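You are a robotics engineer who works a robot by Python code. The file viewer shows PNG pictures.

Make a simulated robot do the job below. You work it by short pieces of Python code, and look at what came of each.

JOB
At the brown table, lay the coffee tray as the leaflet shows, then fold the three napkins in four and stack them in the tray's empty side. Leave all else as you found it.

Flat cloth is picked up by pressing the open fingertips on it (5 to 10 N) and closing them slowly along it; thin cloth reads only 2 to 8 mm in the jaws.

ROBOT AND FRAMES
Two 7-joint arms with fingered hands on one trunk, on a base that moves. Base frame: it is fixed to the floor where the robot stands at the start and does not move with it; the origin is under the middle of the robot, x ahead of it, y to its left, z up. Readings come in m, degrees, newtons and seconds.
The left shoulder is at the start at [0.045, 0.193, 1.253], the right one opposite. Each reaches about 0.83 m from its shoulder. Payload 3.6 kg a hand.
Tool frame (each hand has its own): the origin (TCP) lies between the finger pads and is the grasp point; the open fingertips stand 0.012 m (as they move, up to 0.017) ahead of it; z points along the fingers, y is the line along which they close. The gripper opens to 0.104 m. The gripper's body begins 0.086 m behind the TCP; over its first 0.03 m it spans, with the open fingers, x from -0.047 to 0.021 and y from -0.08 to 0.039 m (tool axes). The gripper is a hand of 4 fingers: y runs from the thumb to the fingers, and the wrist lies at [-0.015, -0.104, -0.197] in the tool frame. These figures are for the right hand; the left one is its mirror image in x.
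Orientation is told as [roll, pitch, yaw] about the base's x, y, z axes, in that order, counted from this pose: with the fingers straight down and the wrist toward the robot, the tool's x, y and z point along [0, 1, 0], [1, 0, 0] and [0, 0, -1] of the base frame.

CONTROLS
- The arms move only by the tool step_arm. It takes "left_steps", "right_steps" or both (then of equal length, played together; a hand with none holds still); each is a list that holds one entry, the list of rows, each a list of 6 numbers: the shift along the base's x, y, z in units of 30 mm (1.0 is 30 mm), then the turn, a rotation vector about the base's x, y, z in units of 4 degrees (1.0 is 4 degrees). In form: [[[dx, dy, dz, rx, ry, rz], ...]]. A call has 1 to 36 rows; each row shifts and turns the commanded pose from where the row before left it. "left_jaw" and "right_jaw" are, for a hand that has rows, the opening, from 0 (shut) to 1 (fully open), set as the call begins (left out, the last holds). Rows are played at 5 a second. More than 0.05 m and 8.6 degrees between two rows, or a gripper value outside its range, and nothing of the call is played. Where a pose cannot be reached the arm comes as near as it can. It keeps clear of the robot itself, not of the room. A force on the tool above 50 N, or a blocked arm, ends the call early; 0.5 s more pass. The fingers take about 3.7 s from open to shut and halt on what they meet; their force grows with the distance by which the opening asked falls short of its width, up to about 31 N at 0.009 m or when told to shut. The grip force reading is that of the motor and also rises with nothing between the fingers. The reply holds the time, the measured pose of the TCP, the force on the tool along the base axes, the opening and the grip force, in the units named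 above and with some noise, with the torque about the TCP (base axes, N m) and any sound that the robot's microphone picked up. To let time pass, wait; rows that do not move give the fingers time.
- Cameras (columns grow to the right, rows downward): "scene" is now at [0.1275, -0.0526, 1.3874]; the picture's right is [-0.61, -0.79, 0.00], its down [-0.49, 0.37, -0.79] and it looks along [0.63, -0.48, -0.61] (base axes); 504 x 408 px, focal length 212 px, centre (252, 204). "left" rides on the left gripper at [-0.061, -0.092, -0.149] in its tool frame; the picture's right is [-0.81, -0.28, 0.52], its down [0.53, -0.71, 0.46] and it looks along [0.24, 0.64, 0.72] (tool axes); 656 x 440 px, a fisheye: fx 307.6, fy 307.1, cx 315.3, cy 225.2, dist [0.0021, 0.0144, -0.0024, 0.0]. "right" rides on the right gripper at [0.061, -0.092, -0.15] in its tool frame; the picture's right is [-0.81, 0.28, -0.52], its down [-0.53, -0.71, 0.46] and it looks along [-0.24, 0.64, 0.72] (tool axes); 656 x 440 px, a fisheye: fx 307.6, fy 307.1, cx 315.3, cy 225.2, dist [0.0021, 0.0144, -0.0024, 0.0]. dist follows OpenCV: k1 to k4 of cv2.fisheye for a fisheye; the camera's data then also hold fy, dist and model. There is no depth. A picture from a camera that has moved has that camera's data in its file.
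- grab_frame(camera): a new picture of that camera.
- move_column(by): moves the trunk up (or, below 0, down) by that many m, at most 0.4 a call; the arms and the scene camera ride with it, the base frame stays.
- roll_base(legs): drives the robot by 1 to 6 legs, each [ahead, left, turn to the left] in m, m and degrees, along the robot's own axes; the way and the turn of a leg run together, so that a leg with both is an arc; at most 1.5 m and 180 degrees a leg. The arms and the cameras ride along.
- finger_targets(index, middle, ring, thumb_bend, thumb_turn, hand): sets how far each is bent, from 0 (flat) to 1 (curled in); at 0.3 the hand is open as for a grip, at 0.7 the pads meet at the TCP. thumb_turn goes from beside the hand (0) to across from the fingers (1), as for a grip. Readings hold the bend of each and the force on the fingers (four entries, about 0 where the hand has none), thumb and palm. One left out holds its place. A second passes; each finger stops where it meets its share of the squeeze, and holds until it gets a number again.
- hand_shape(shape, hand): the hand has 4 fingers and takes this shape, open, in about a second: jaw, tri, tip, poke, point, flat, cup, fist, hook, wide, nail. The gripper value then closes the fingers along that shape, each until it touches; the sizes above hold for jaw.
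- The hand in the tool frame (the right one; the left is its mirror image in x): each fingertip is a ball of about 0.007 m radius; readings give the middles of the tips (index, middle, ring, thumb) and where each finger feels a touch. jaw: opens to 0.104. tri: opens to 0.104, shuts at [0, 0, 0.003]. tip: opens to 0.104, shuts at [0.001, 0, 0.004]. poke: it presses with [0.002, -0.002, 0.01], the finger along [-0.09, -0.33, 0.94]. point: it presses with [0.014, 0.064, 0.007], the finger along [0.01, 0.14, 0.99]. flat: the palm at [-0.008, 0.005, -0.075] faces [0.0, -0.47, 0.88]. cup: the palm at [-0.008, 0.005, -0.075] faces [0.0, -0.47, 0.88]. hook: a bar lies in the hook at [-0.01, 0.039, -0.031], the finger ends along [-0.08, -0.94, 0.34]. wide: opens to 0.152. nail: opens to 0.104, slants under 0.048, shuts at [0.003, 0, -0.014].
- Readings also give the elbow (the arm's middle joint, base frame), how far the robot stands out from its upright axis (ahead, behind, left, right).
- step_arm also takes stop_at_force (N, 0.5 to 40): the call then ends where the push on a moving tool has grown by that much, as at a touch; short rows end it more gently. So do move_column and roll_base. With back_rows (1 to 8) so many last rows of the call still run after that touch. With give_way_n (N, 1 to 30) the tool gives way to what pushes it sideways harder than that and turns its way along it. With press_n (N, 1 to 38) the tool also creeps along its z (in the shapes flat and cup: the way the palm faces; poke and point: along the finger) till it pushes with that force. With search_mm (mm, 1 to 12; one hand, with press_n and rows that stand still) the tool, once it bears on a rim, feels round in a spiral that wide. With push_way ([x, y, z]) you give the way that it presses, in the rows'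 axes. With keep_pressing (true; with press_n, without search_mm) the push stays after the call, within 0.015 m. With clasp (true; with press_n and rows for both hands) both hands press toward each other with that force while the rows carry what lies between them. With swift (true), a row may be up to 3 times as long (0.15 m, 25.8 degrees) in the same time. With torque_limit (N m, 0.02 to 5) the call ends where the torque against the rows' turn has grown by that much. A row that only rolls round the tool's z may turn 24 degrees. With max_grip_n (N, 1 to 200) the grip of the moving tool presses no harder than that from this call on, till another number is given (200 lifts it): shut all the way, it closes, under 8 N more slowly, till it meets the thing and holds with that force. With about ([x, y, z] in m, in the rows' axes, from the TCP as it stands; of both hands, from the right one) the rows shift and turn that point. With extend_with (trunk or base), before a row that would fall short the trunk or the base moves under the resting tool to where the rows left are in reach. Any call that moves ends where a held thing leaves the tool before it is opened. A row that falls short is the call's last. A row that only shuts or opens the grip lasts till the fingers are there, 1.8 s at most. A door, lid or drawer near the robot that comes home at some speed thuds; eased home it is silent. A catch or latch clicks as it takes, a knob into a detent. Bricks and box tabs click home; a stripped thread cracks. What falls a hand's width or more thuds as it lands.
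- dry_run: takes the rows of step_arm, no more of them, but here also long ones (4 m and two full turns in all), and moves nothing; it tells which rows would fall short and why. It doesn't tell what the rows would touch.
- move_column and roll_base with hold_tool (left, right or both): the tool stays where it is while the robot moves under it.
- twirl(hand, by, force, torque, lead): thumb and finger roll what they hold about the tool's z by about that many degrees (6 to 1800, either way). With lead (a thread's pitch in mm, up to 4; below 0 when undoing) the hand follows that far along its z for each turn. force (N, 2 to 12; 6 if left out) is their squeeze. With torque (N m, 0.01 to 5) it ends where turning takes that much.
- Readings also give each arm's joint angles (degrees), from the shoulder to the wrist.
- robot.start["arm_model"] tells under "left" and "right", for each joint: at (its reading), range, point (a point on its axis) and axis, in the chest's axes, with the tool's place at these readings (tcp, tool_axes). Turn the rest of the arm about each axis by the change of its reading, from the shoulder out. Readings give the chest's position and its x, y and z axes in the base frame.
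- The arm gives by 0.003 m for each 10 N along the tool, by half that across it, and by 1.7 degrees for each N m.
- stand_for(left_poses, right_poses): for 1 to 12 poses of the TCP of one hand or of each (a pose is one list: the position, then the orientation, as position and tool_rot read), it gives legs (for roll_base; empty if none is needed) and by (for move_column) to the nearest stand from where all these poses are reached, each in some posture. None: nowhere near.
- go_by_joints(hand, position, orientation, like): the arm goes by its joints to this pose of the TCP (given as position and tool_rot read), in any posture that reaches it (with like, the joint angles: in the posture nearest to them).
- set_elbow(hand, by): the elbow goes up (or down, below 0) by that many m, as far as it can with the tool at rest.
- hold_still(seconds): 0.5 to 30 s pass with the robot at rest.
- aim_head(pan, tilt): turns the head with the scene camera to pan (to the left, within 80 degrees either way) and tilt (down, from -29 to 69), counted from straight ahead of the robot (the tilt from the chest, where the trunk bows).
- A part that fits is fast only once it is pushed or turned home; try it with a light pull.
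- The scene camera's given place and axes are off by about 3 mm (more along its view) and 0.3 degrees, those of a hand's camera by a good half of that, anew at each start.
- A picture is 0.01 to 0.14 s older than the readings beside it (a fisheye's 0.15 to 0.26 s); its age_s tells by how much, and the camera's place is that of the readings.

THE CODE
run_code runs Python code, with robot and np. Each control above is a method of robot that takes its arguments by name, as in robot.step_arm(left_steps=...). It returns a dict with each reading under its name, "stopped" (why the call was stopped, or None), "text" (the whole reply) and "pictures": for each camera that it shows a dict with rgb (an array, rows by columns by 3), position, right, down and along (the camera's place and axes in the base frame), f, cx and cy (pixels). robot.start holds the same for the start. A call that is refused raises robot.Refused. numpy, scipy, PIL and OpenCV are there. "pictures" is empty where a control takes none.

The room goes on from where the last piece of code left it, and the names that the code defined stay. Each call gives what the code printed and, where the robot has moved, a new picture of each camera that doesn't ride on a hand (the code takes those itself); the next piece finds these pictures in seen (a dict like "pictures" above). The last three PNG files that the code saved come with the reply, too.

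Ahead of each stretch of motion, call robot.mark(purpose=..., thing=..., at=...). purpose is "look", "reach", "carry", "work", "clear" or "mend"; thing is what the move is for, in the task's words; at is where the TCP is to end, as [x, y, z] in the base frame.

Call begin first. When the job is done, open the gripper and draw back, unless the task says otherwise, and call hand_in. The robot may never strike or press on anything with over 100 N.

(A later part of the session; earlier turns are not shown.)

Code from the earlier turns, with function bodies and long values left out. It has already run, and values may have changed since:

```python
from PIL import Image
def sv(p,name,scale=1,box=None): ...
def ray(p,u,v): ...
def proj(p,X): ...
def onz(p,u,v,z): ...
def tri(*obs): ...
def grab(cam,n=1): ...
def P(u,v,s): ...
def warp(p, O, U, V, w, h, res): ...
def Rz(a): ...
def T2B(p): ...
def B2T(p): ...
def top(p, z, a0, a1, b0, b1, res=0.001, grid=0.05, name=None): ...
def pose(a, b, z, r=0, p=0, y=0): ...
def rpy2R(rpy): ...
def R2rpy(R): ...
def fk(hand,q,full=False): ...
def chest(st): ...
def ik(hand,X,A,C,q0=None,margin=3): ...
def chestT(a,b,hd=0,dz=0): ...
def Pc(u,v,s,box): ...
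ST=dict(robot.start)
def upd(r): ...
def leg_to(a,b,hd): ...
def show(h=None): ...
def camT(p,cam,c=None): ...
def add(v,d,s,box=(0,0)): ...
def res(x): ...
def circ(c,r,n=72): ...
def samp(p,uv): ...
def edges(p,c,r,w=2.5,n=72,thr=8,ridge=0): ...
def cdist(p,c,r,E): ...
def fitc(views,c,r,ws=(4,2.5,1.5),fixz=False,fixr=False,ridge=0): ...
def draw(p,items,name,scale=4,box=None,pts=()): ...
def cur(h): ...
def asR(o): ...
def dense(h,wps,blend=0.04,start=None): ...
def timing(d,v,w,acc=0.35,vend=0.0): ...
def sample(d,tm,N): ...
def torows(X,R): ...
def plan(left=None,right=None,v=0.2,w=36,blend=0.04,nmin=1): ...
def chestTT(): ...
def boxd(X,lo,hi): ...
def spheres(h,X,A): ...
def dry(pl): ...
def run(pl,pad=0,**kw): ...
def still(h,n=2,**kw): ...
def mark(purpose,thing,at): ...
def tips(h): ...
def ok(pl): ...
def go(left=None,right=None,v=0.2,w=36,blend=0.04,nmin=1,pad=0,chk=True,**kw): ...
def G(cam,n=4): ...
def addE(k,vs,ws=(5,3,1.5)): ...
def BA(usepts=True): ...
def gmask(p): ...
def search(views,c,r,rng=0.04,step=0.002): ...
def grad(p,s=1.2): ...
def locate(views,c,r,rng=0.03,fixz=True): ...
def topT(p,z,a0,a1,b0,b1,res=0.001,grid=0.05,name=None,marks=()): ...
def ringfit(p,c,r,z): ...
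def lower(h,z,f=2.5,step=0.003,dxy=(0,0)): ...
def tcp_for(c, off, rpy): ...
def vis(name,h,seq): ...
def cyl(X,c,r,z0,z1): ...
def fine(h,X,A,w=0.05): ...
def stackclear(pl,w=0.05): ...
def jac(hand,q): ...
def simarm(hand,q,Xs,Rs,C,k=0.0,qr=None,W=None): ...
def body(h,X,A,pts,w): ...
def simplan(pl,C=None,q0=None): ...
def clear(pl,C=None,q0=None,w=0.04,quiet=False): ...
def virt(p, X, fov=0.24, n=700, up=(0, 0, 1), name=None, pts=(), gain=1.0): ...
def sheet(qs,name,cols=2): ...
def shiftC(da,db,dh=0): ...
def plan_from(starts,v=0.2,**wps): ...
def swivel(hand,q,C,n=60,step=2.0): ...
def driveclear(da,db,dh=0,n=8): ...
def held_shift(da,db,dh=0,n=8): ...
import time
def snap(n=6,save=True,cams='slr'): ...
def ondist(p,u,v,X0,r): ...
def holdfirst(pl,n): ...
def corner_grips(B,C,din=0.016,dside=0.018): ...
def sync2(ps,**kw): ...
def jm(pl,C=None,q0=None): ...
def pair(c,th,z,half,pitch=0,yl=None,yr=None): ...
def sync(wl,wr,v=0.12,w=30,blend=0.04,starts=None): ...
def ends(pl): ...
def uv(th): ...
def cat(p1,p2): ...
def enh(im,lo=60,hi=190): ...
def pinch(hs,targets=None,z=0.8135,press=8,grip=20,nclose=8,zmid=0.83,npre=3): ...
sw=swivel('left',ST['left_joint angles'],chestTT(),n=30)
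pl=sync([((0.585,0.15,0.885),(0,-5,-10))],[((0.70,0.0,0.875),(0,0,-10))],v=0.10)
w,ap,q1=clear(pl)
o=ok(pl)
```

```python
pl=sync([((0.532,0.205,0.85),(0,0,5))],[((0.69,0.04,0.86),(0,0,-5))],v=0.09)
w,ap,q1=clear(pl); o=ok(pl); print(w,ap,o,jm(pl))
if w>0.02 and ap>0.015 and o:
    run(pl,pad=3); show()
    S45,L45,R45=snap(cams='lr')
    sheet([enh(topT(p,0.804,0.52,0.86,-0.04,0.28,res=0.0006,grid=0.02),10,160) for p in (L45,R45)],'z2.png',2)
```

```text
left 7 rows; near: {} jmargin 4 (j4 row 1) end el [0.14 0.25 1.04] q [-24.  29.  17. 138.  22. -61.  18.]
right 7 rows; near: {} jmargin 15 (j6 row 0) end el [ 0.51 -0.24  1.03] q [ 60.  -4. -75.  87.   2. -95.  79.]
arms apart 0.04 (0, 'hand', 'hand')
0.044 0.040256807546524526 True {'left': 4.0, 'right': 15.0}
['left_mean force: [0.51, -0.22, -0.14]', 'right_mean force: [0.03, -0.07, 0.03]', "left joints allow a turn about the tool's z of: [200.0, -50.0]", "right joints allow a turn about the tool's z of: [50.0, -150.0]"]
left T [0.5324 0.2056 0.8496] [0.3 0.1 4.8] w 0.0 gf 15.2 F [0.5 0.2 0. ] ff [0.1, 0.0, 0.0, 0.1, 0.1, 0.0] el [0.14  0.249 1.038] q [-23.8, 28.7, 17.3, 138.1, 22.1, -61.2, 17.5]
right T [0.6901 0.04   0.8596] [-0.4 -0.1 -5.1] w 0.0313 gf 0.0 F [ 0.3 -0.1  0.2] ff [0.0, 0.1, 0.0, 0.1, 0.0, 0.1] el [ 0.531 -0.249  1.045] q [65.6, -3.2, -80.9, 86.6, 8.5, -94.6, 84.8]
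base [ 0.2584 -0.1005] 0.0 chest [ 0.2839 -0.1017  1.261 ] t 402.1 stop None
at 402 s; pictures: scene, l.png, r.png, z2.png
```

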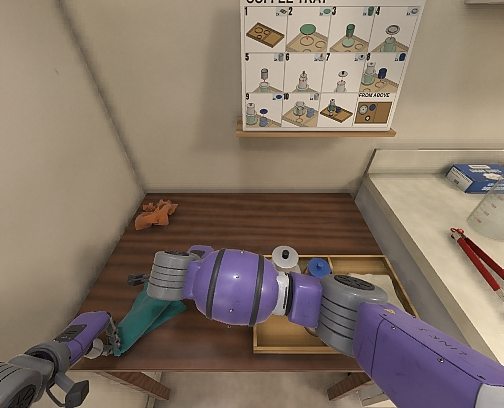

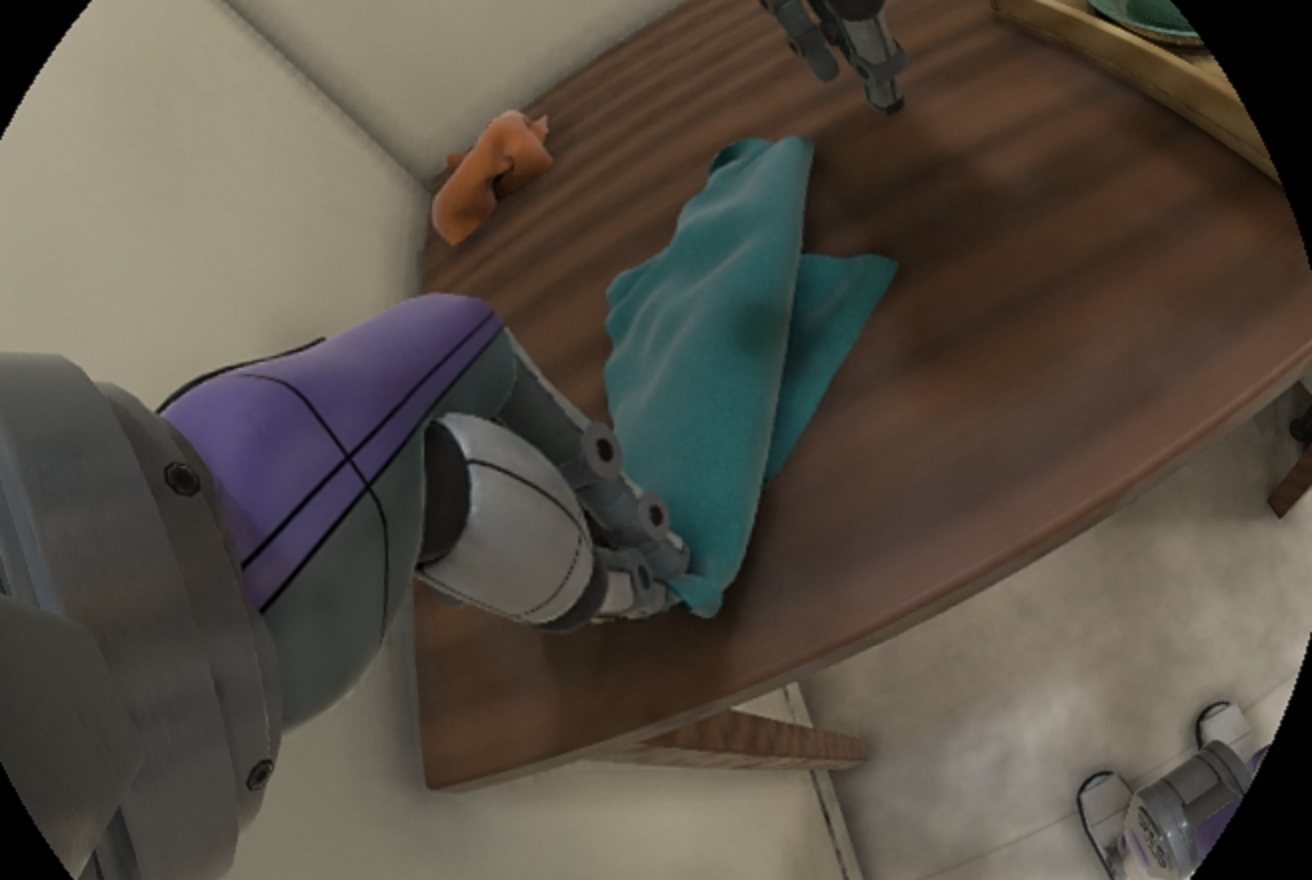

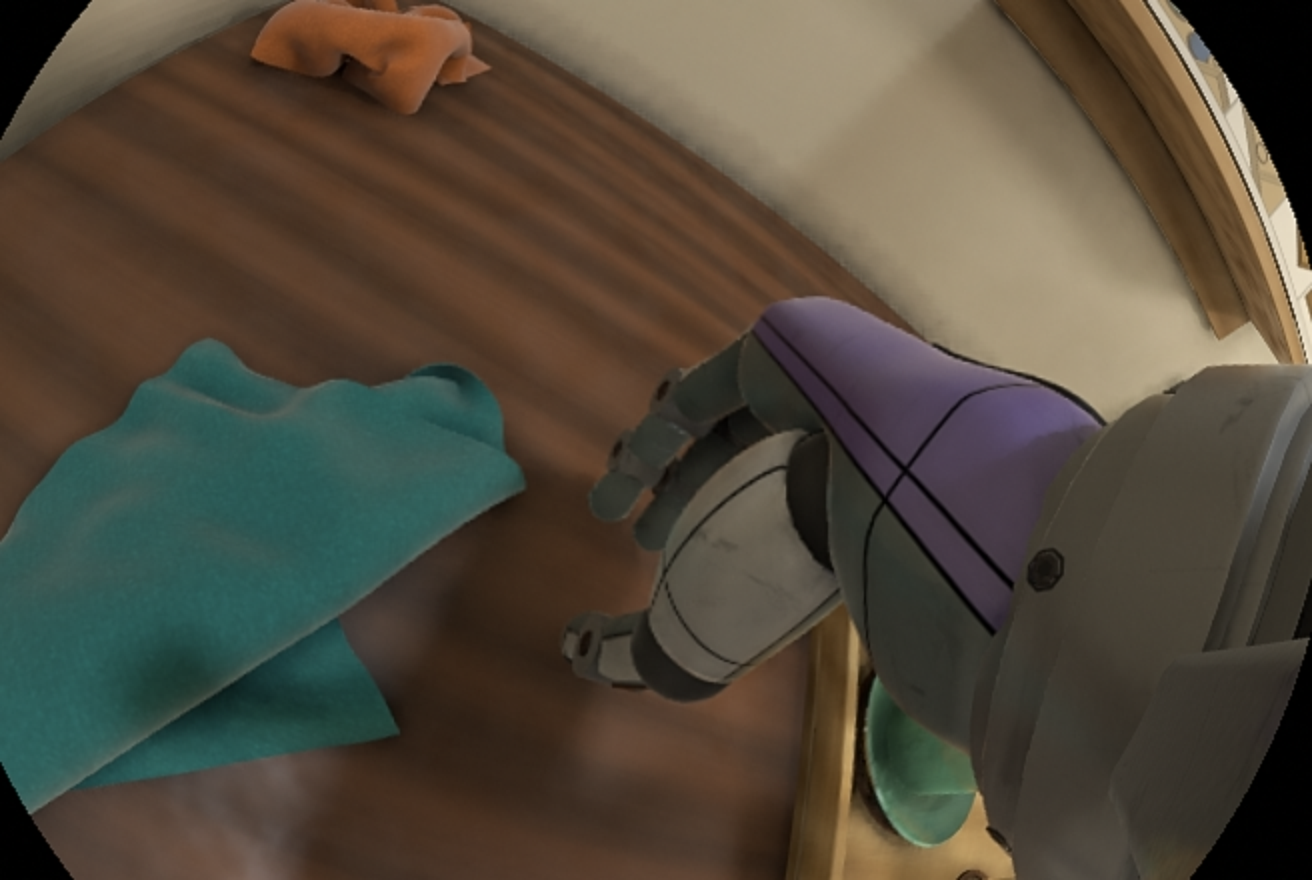

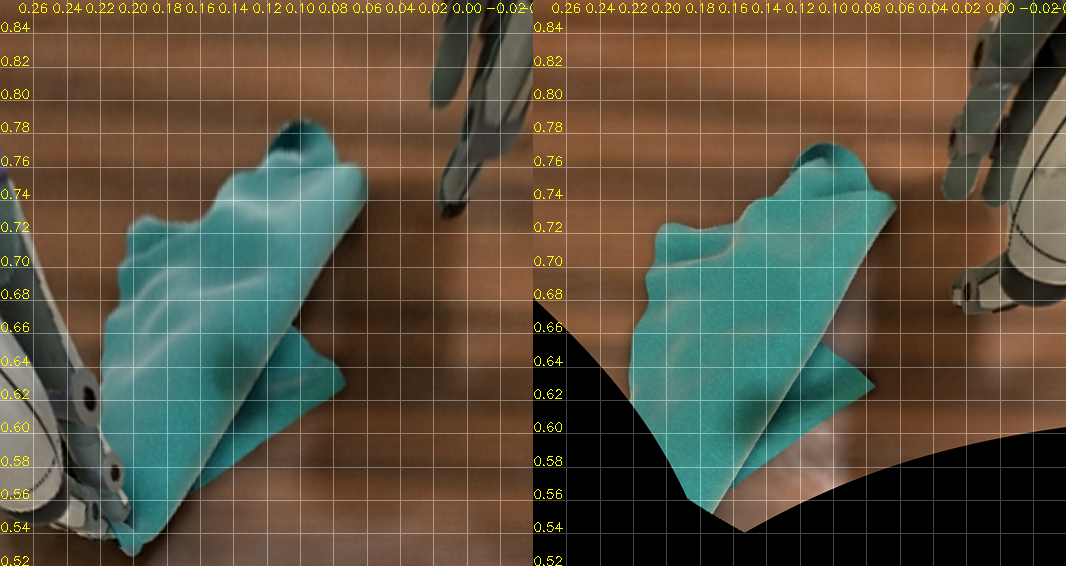

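```python
pl=sync([((0.60,0.19,0.93),(0,-10,0)),((0.72,0.16,1.05),(0,-30,0)),((0.78,0.15,1.16),(0,-45,0))],
        [((0.71,0.0,0.89),(5,0,0)),((0.735,-0.03,0.93),(15,-5,0)),((0.75,-0.035,0.96),(25,-10,0))],v=0.12)
w,ap,q1=clear(pl); o=ok(pl); print(w,ap,o,jm(pl))
if w>0.02 and ap>0.015 and o and min(jm(pl).values())>1:
    run(pl,pad=5,right_jaw=0.5); show(); time.sleep(1.5)
    S46,L46,R46=snap(n=4,cams='sr')
    sheet([enh(virt(p,[0.78,0.13,0.97],0.34,800,gain=1.2)['show'],20,170) for p in (S46,R46)],'z1.png',2)
```

```text
left 19 rows; near: {} jmargin 0 (j4 row 8) end el [0.4  0.26 1.01] q [ 34.  33.   2. 137.  16. -67.  24.]
right 19 rows; near: {} jmargin 20 (j2 row 0) end el [ 0.52 -0.4   1.06] q [ 64.  24. -67. 113.  13. -70.  83.]
0.043 0.07659776538805135 True {'left': 0.0, 'right': 20.0}
at 402 s; pictures: scene
```

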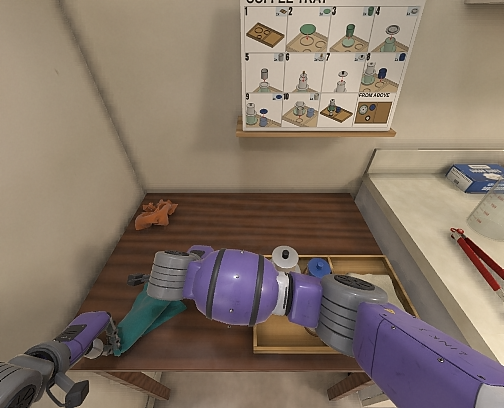

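```python
show('left');show('right')
S46,L46,R46=snap(46,True)
```

```text
left T [0.5324 0.2056 0.8496] [0.3 0.1 4.8] w 0.0 gf 15.2 F [0.5 0.2 0. ] ff [0.1, 0.0, 0.0, 0.1, 0.1, 0.0] el [0.14  0.249 1.038] q [-23.8, 28.7, 17.3, 138.1, 22.1, -61.2, 17.5]
base [ 0.2584 -0.1005] 0.0 chest [ 0.2839 -0.1017  1.261 ] t 402.1 stop None
right T [0.6901 0.04   0.8596] [-0.4 -0.1 -5.1] w 0.0313 gf 0.0 F [ 0.3 -0.1  0.2] ff [0.0, 0.1, 0.0, 0.1, 0.0, 0.1] el [ 0.531 -0.249  1.045] q [65.6, -3.2, -80.9, 86.6, 8.5, -94.6, 84.8]
base [ 0.2584 -0.1005] 0.0 chest [ 0.2839 -0.1017  1.261 ] t 402.1 stop None
at 402 s; pictures: s.png, l.png, r.png
```

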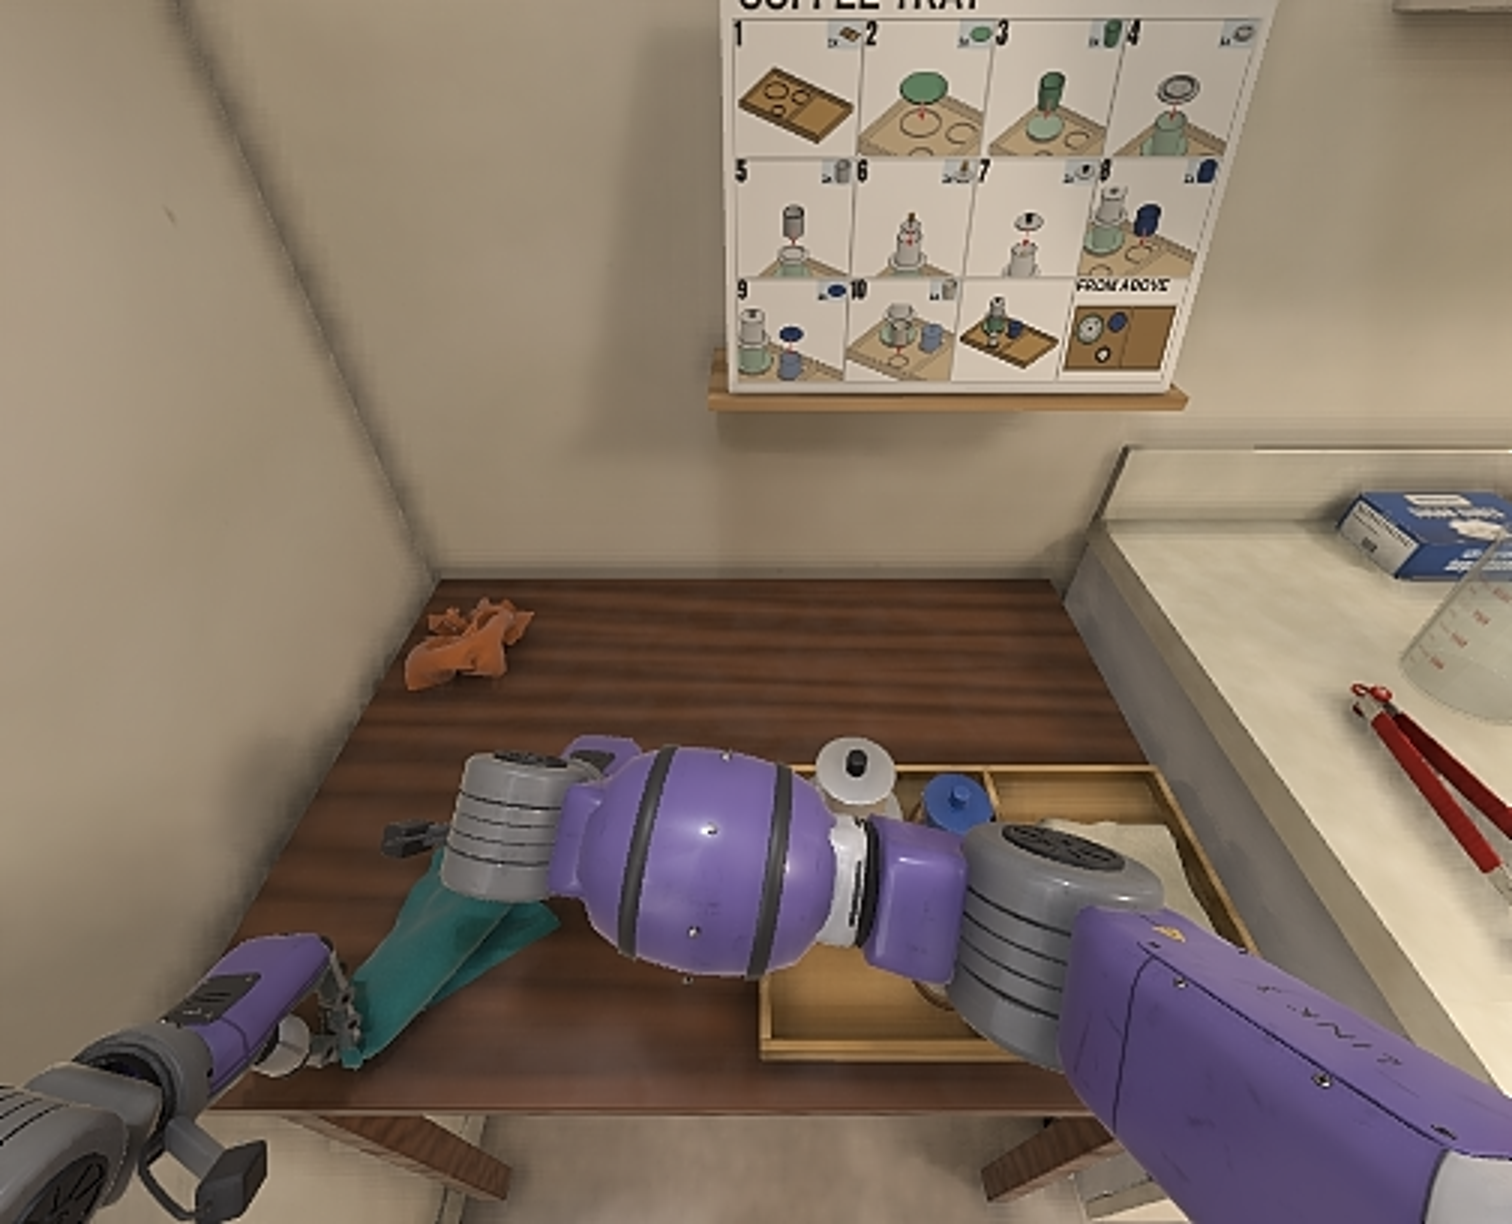

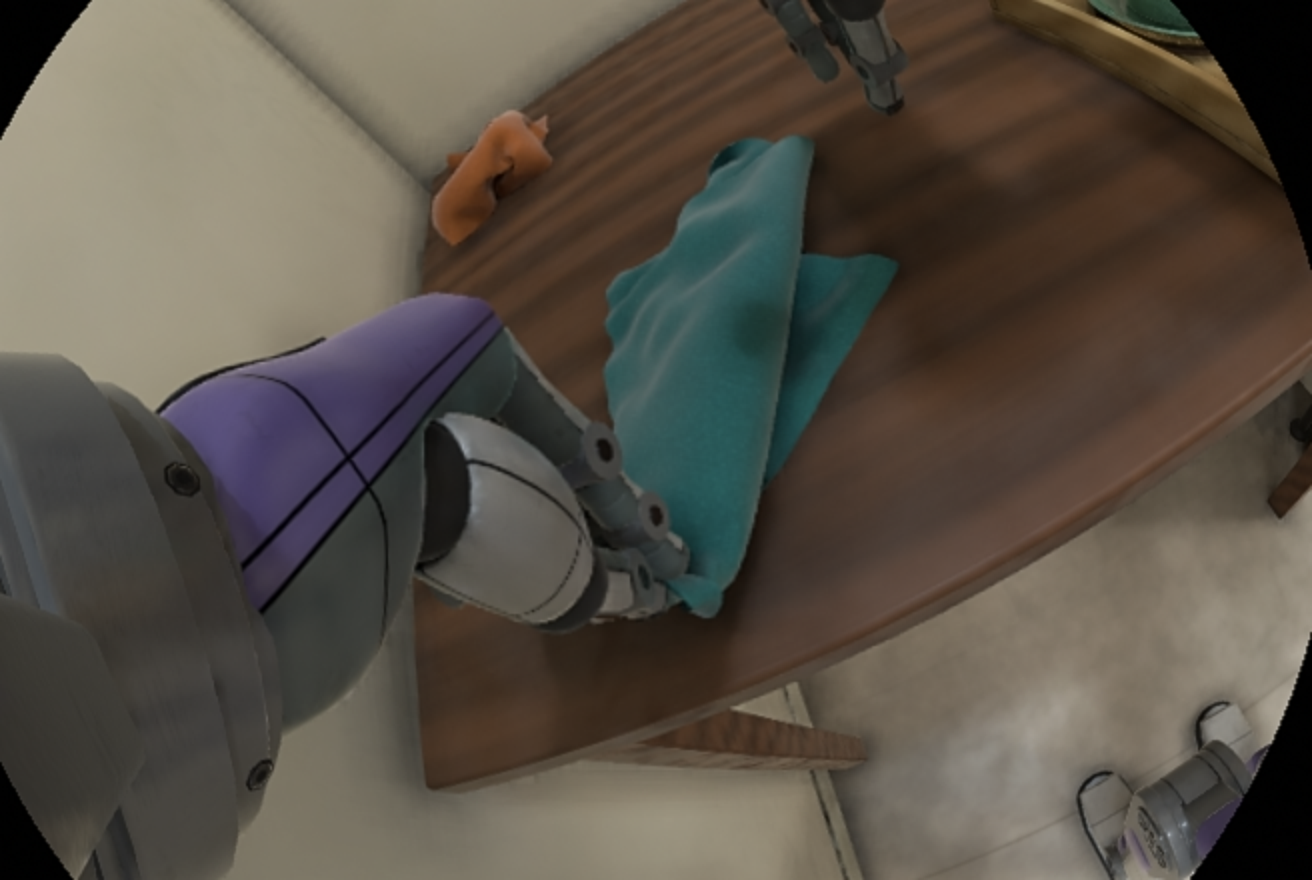

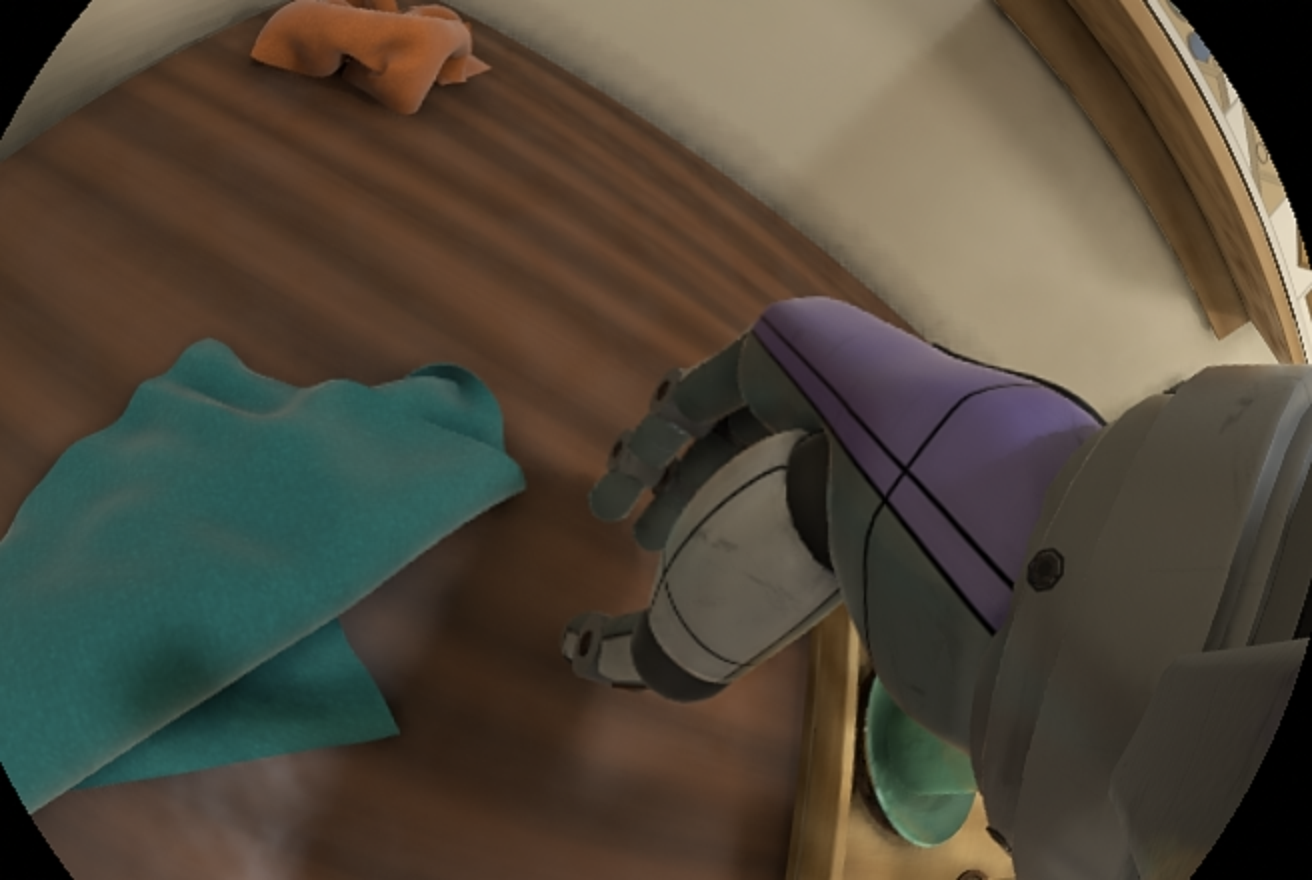

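```python
for w1,w2,w3 in [((0.64,0.19,0.91),(0.75,0.16,1.04),(0.79,0.15,1.16)),((0.62,0.195,0.89),(0.74,0.16,1.02),(0.79,0.15,1.16))]:
    wl=[(w1,(0,-8,5)),(w2,(0,-28,3)),(w3,(0,-45,0))]
    wr=[((0.70,-0.0,0.90),(8,-3,-3)),((0.73,-0.03,0.95),(18,-8,0)),((0.75,-0.035,0.96),(25,-10,0))]
    pl=sync(wl,wr,v=0.13)
    print(clear(pl)[:2],jm(pl),ok(pl))
```

```text
left 18 rows; near: {} jmargin 6 (j4 row 1) end el [0.41 0.25 1.01] q [ 36.  31.   2. 135.  15. -67.  22.]
right 18 rows; near: {} jmargin 20 (j2 row 0) end el [ 0.52 -0.4   1.06] q [ 65.  25. -68. 113.  13. -70.  84.]
arms apart 0.039 (7, 'hand', 'hand')
(0.06, np.float64(0.03943421097877314)) {'left': 6.0, 'right': 20.0} True
left 18 rows; near: {} jmargin 6 (j4 row 0) end el [0.41 0.25 1.01] q [ 36.  31.   2. 135.  16. -67.  21.]
right 18 rows; near: {} jmargin 20 (j2 row 0) end el [ 0.52 -0.4   1.06] q [ 65.  25. -68. 113.  13. -70.  84.]
arms apart 0.05 (9, 'hand', 'hand')
(0.067, np.float64(0.04965498692908765)) {'left': 6.0, 'right': 20.0} True
at 402 s; pictures: scene
```

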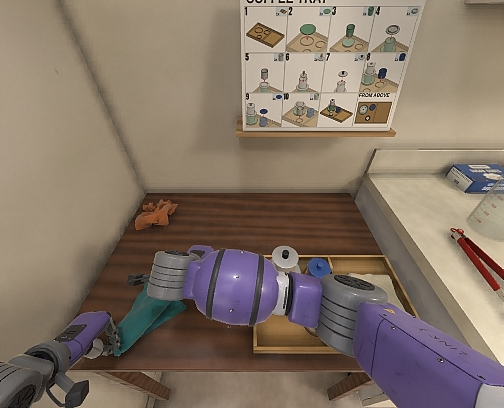

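```python
mark('work','teal napkin: lift by the corner to open it',(0.79,0.15,1.16))
run(pl,pad=3,right_jaw=0.5)
show('left');show('right')
S47,L47,R47=snap(6,True)
```

```text
['left_mean force: [0.33, -0.06, 0.13]', 'right_mean force: [0.09, -0.06, -0.04]', "left joints allow a turn about the tool's z of: [240.0, -120.0]", "right joints allow a turn about the tool's z of: [110.0, -350.0]"]
left T [0.7902 0.1494 1.1598] [ -0.4 -45.1   0.4] w 0.0 gf 15.5 F [0.1 0.2 0.4] ff [0.0, 0.0, 0.0, 0.0, 0.0, 0.0] el [0.409 0.248 1.005] q [35.7, 30.0, 2.3, 134.8, 15.3, -67.5, 21.2]
base [ 0.2584 -0.1005] 0.0 chest [ 0.2839 -0.1017  1.2609] t 406.4 stop None
right T [ 0.7499 -0.0353  0.9602] [24.9 -9.8  0. ] w 0.0519 gf 0.1 F [ 0.2 -0.1  0. ] ff [0.0, 0.0, 0.1, 0.0, 0.0, 0.0] el [ 0.524 -0.401  1.06 ] q [65.6, 24.8, -68.3, 112.7, 13.2, -70.0, 84.4]
base [ 0.2584 -0.1005] 0.0 chest [ 0.2839 -0.1017  1.2609] t 406.4 stop None
at 408 s; pictures: scene, s.png, l.png, r.png
```

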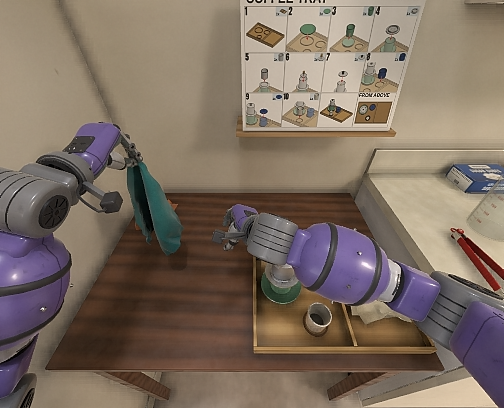

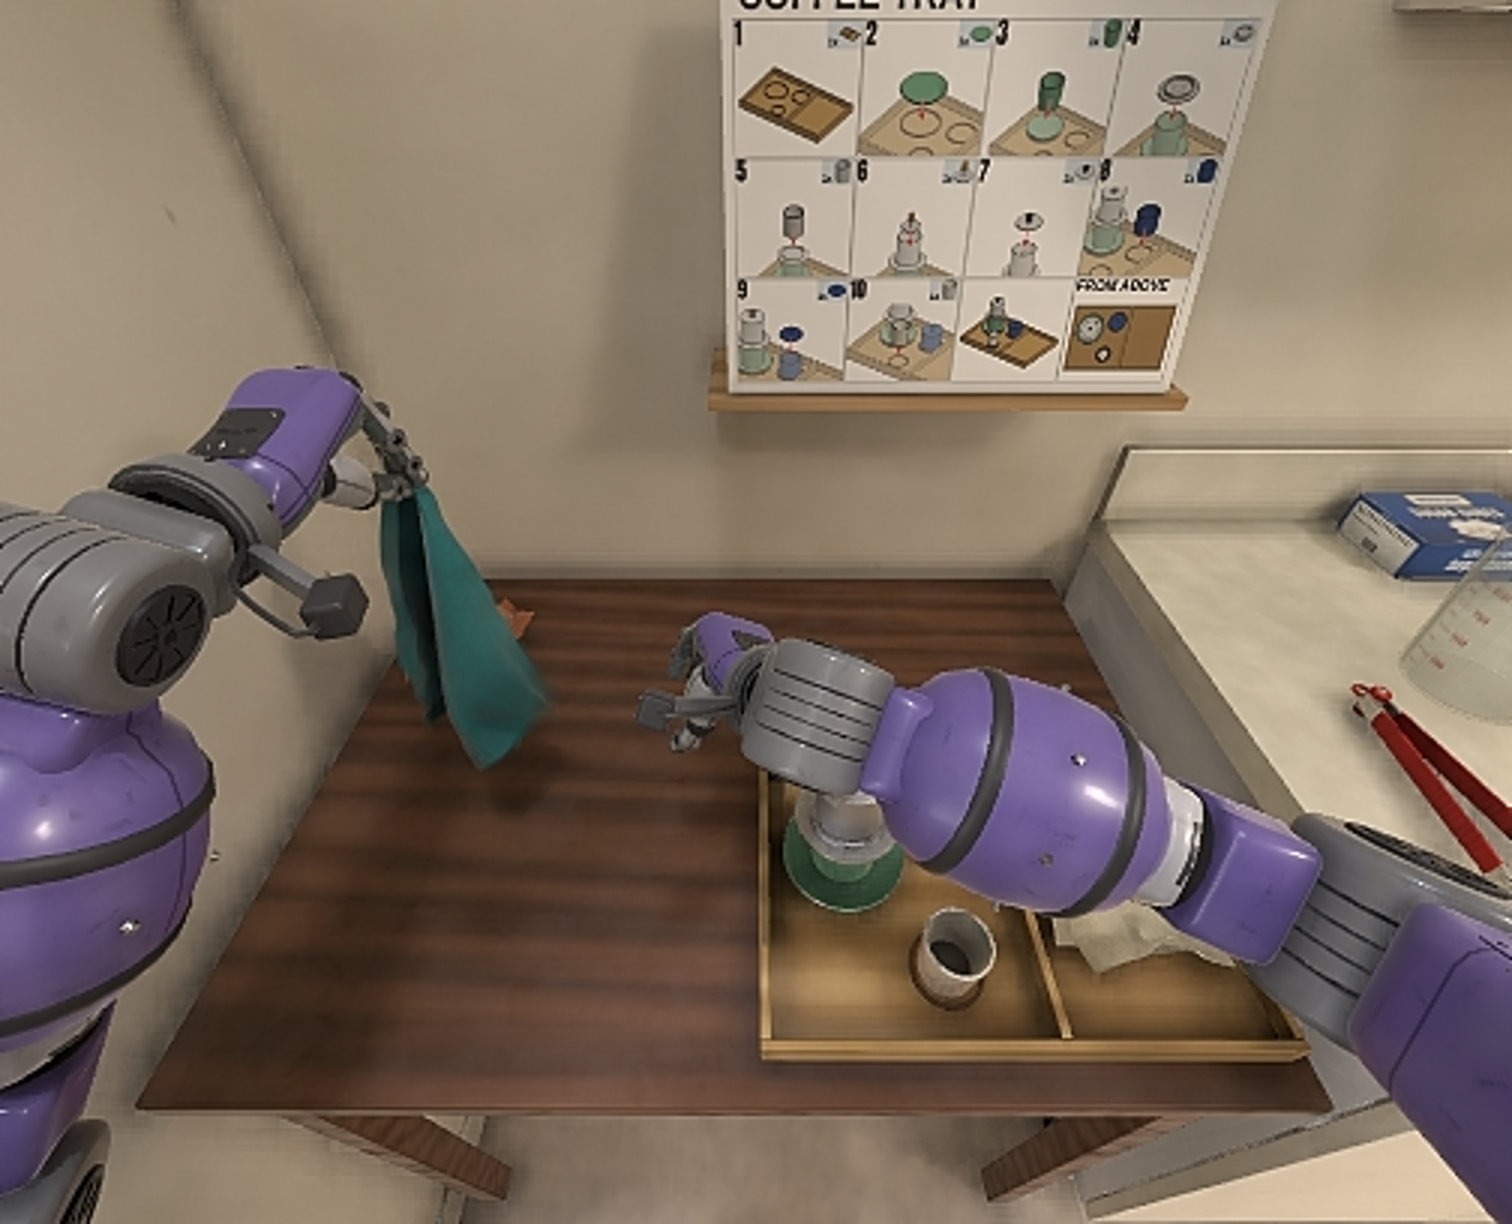

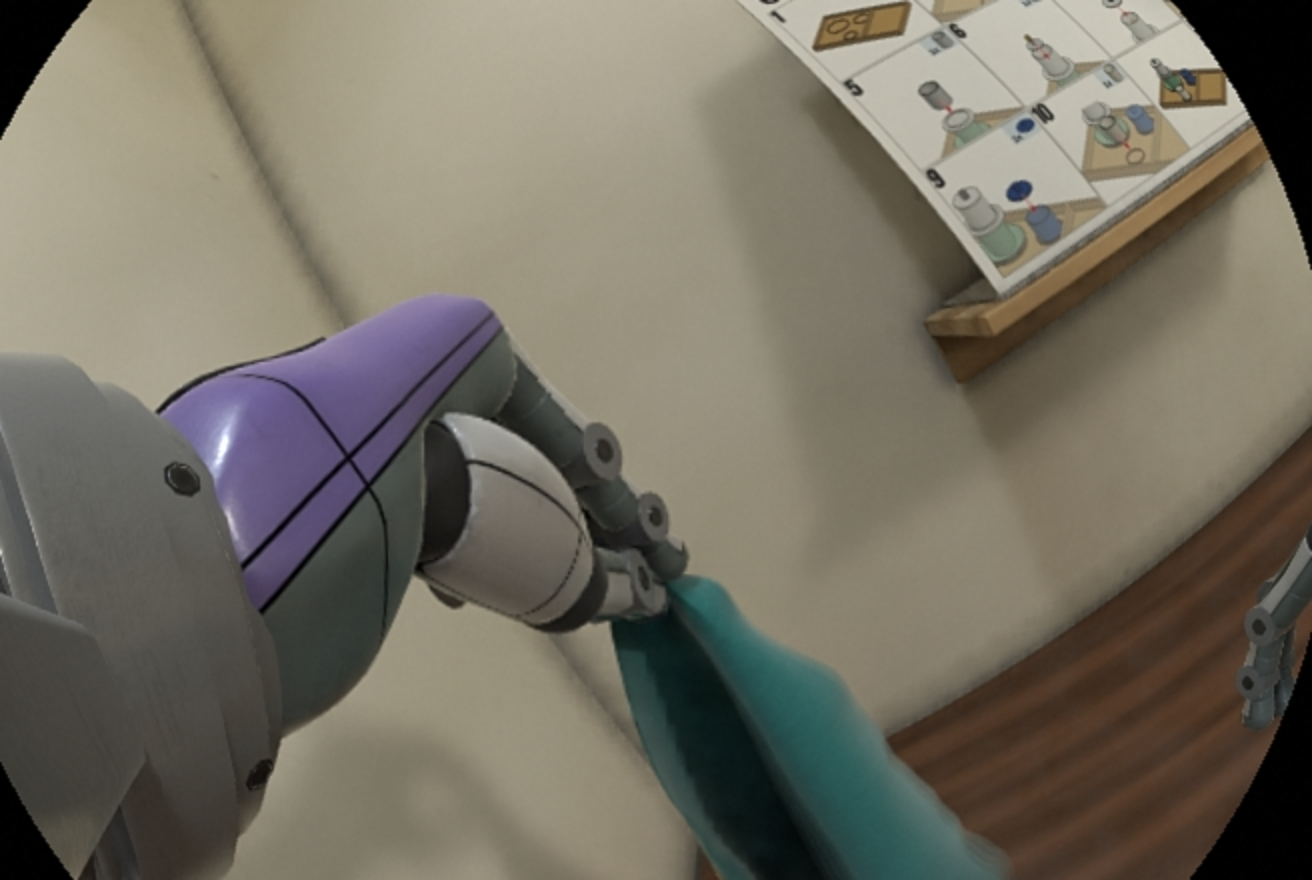

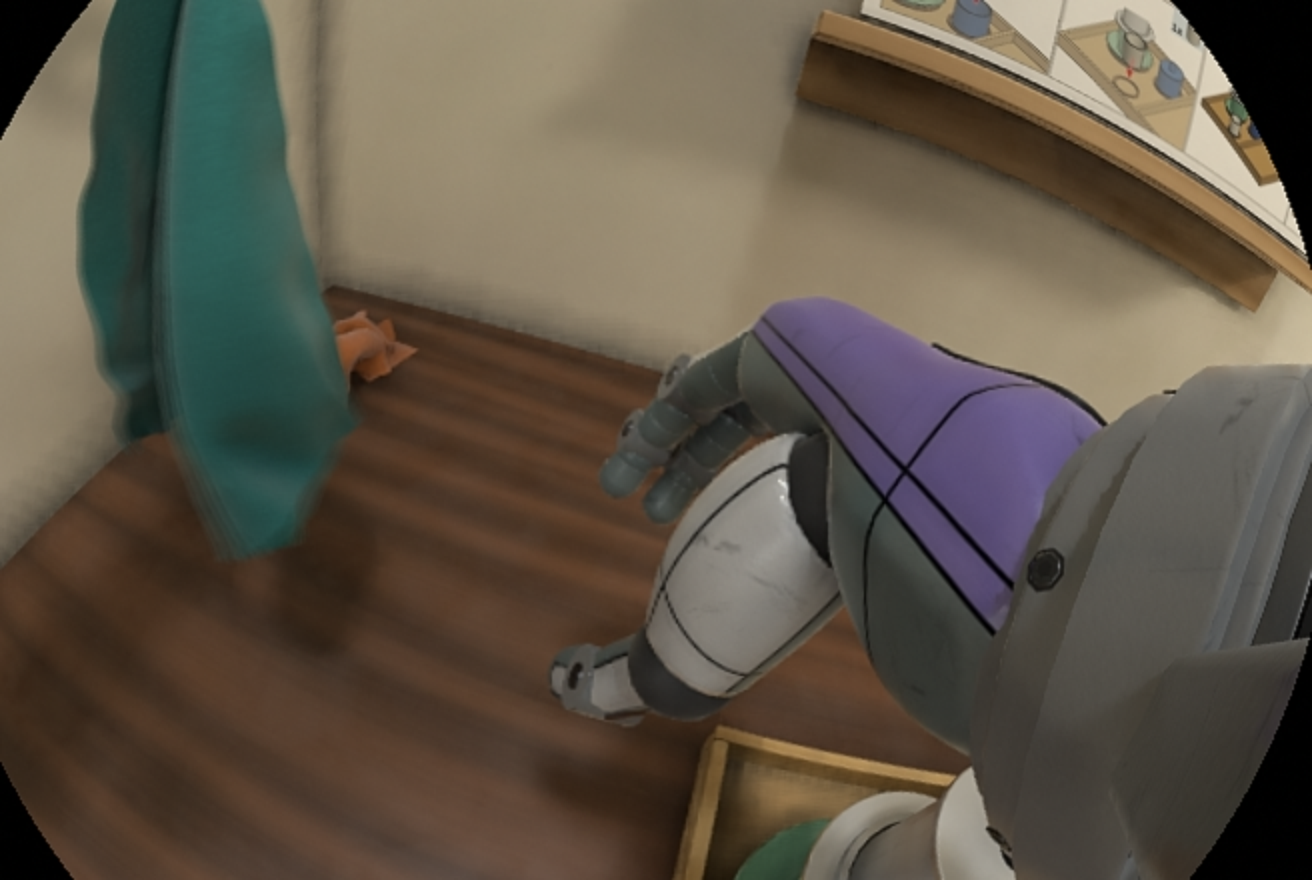

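```python
upd(robot.hold_still(seconds=4))
S48,L48,R48=snap(4,False)
X=(0.79,0.14,1.0)
vs=virt(S48,X,0.44,800,gain=1.4); vr=virt(R48,X,0.44,800,gain=1.4)
Image.fromarray(np.hstack([vs['show'],vr['show']])).save('v48.png')
Image.fromarray(R48['rgb']).resize((1312,880),Image.BICUBIC).save('r.png')
print(R48['position'],S48['position'])
```

```text
[ 0.6324 -0.0431  1.1043] [ 0.3979 -0.1012  1.3839]
at 416 s; pictures: scene, v48.png, r.png
```

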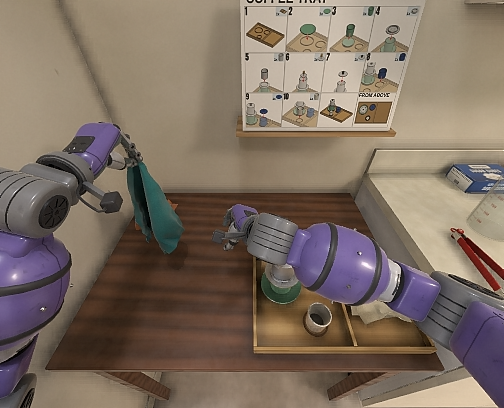

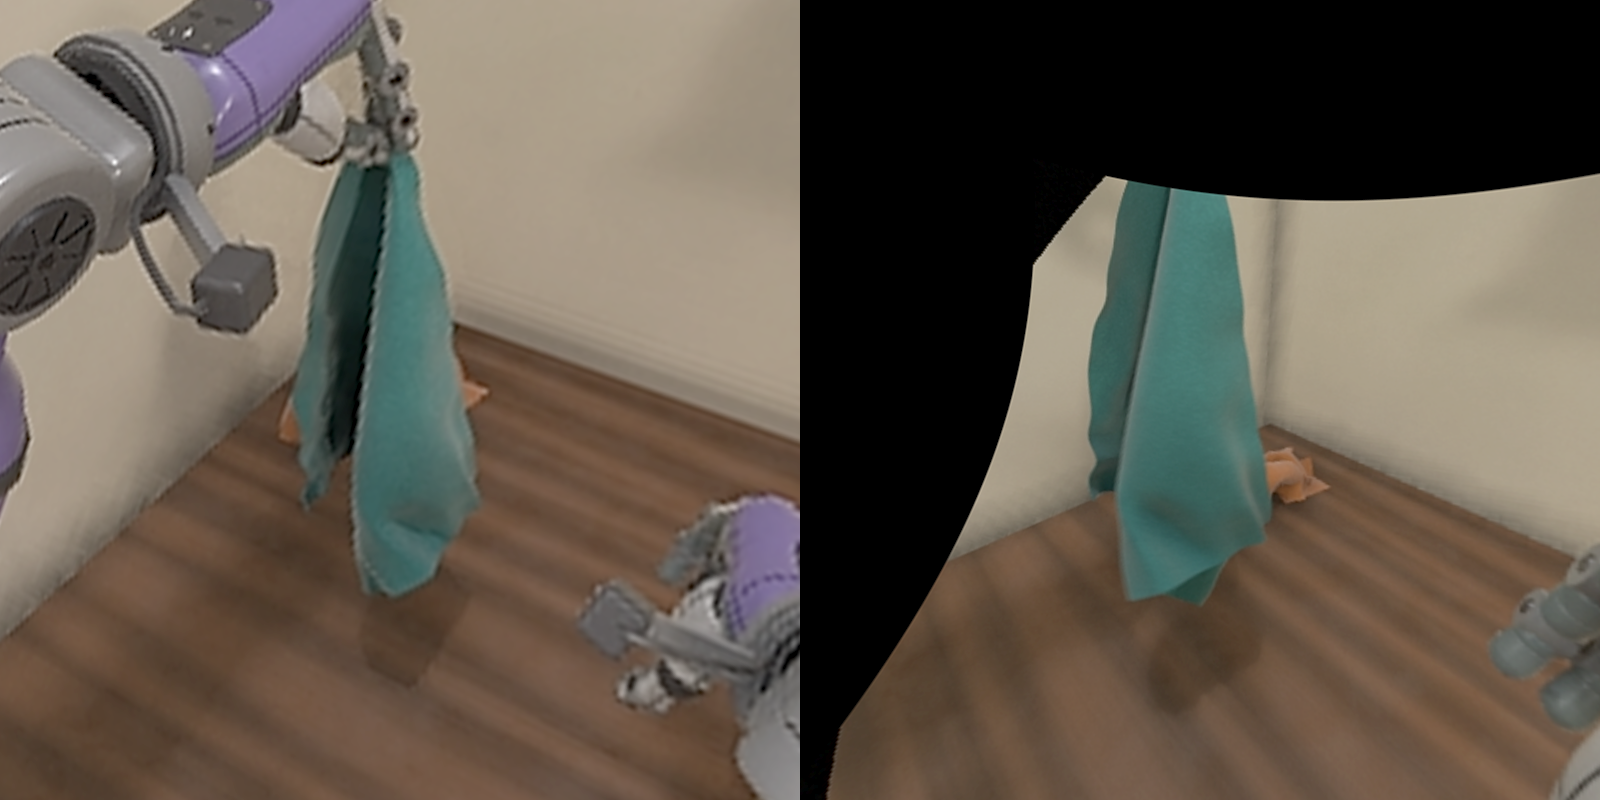

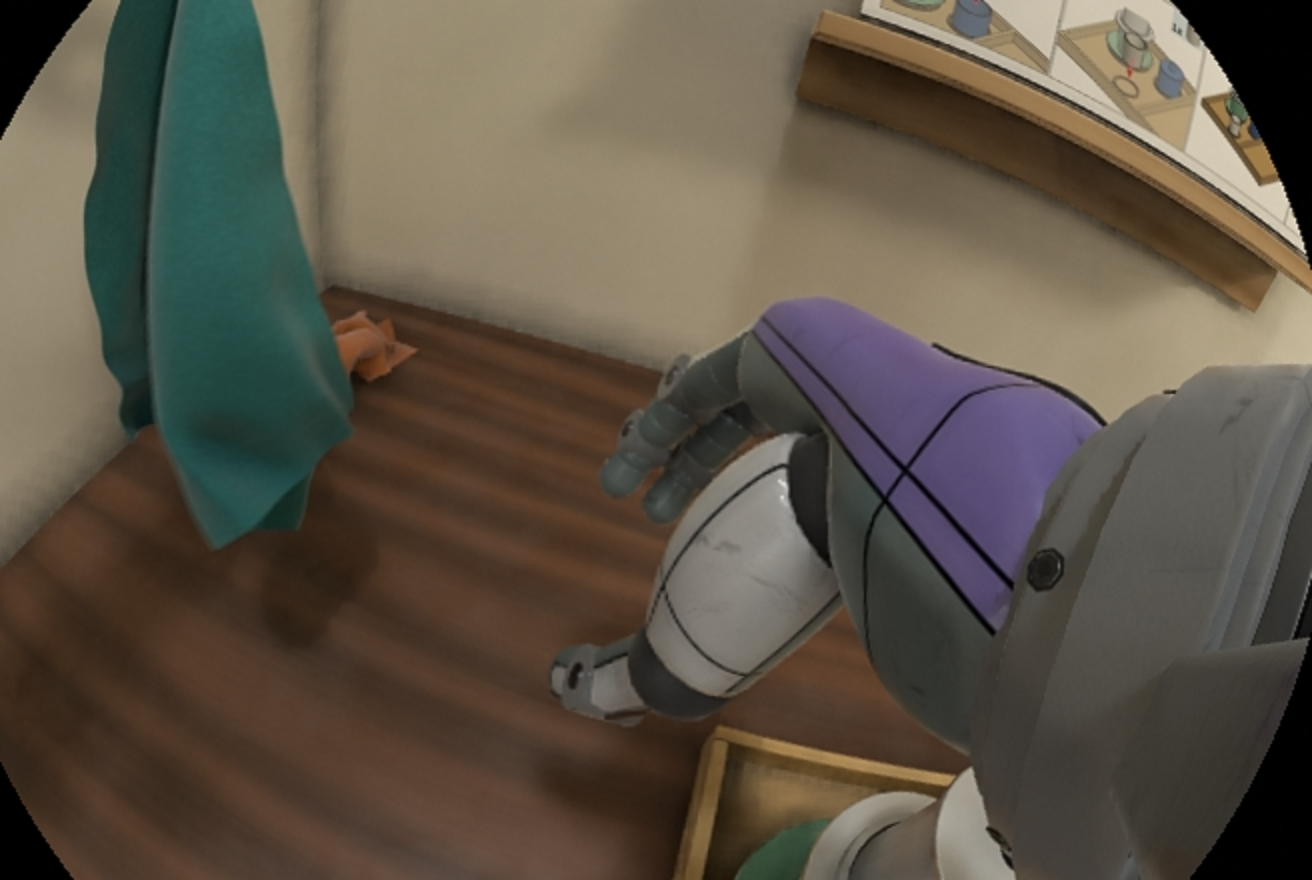

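```python
S48,L48,R48=snap(6,False)
X=(0.76,0.12,0.93)
vs=virt(S48,X,0.2,800,gain=1.5); vr=virt(R48,X,0.2,800,gain=1.5)
Image.fromarray(np.hstack([vs['show'],vr['show']])).save('v48b.png')
Image.fromarray(L48['rgb']).resize((1312,880),Image.BICUBIC).save('l.png')
```

```text
at 419 s; pictures: v48b.png, l.png
```

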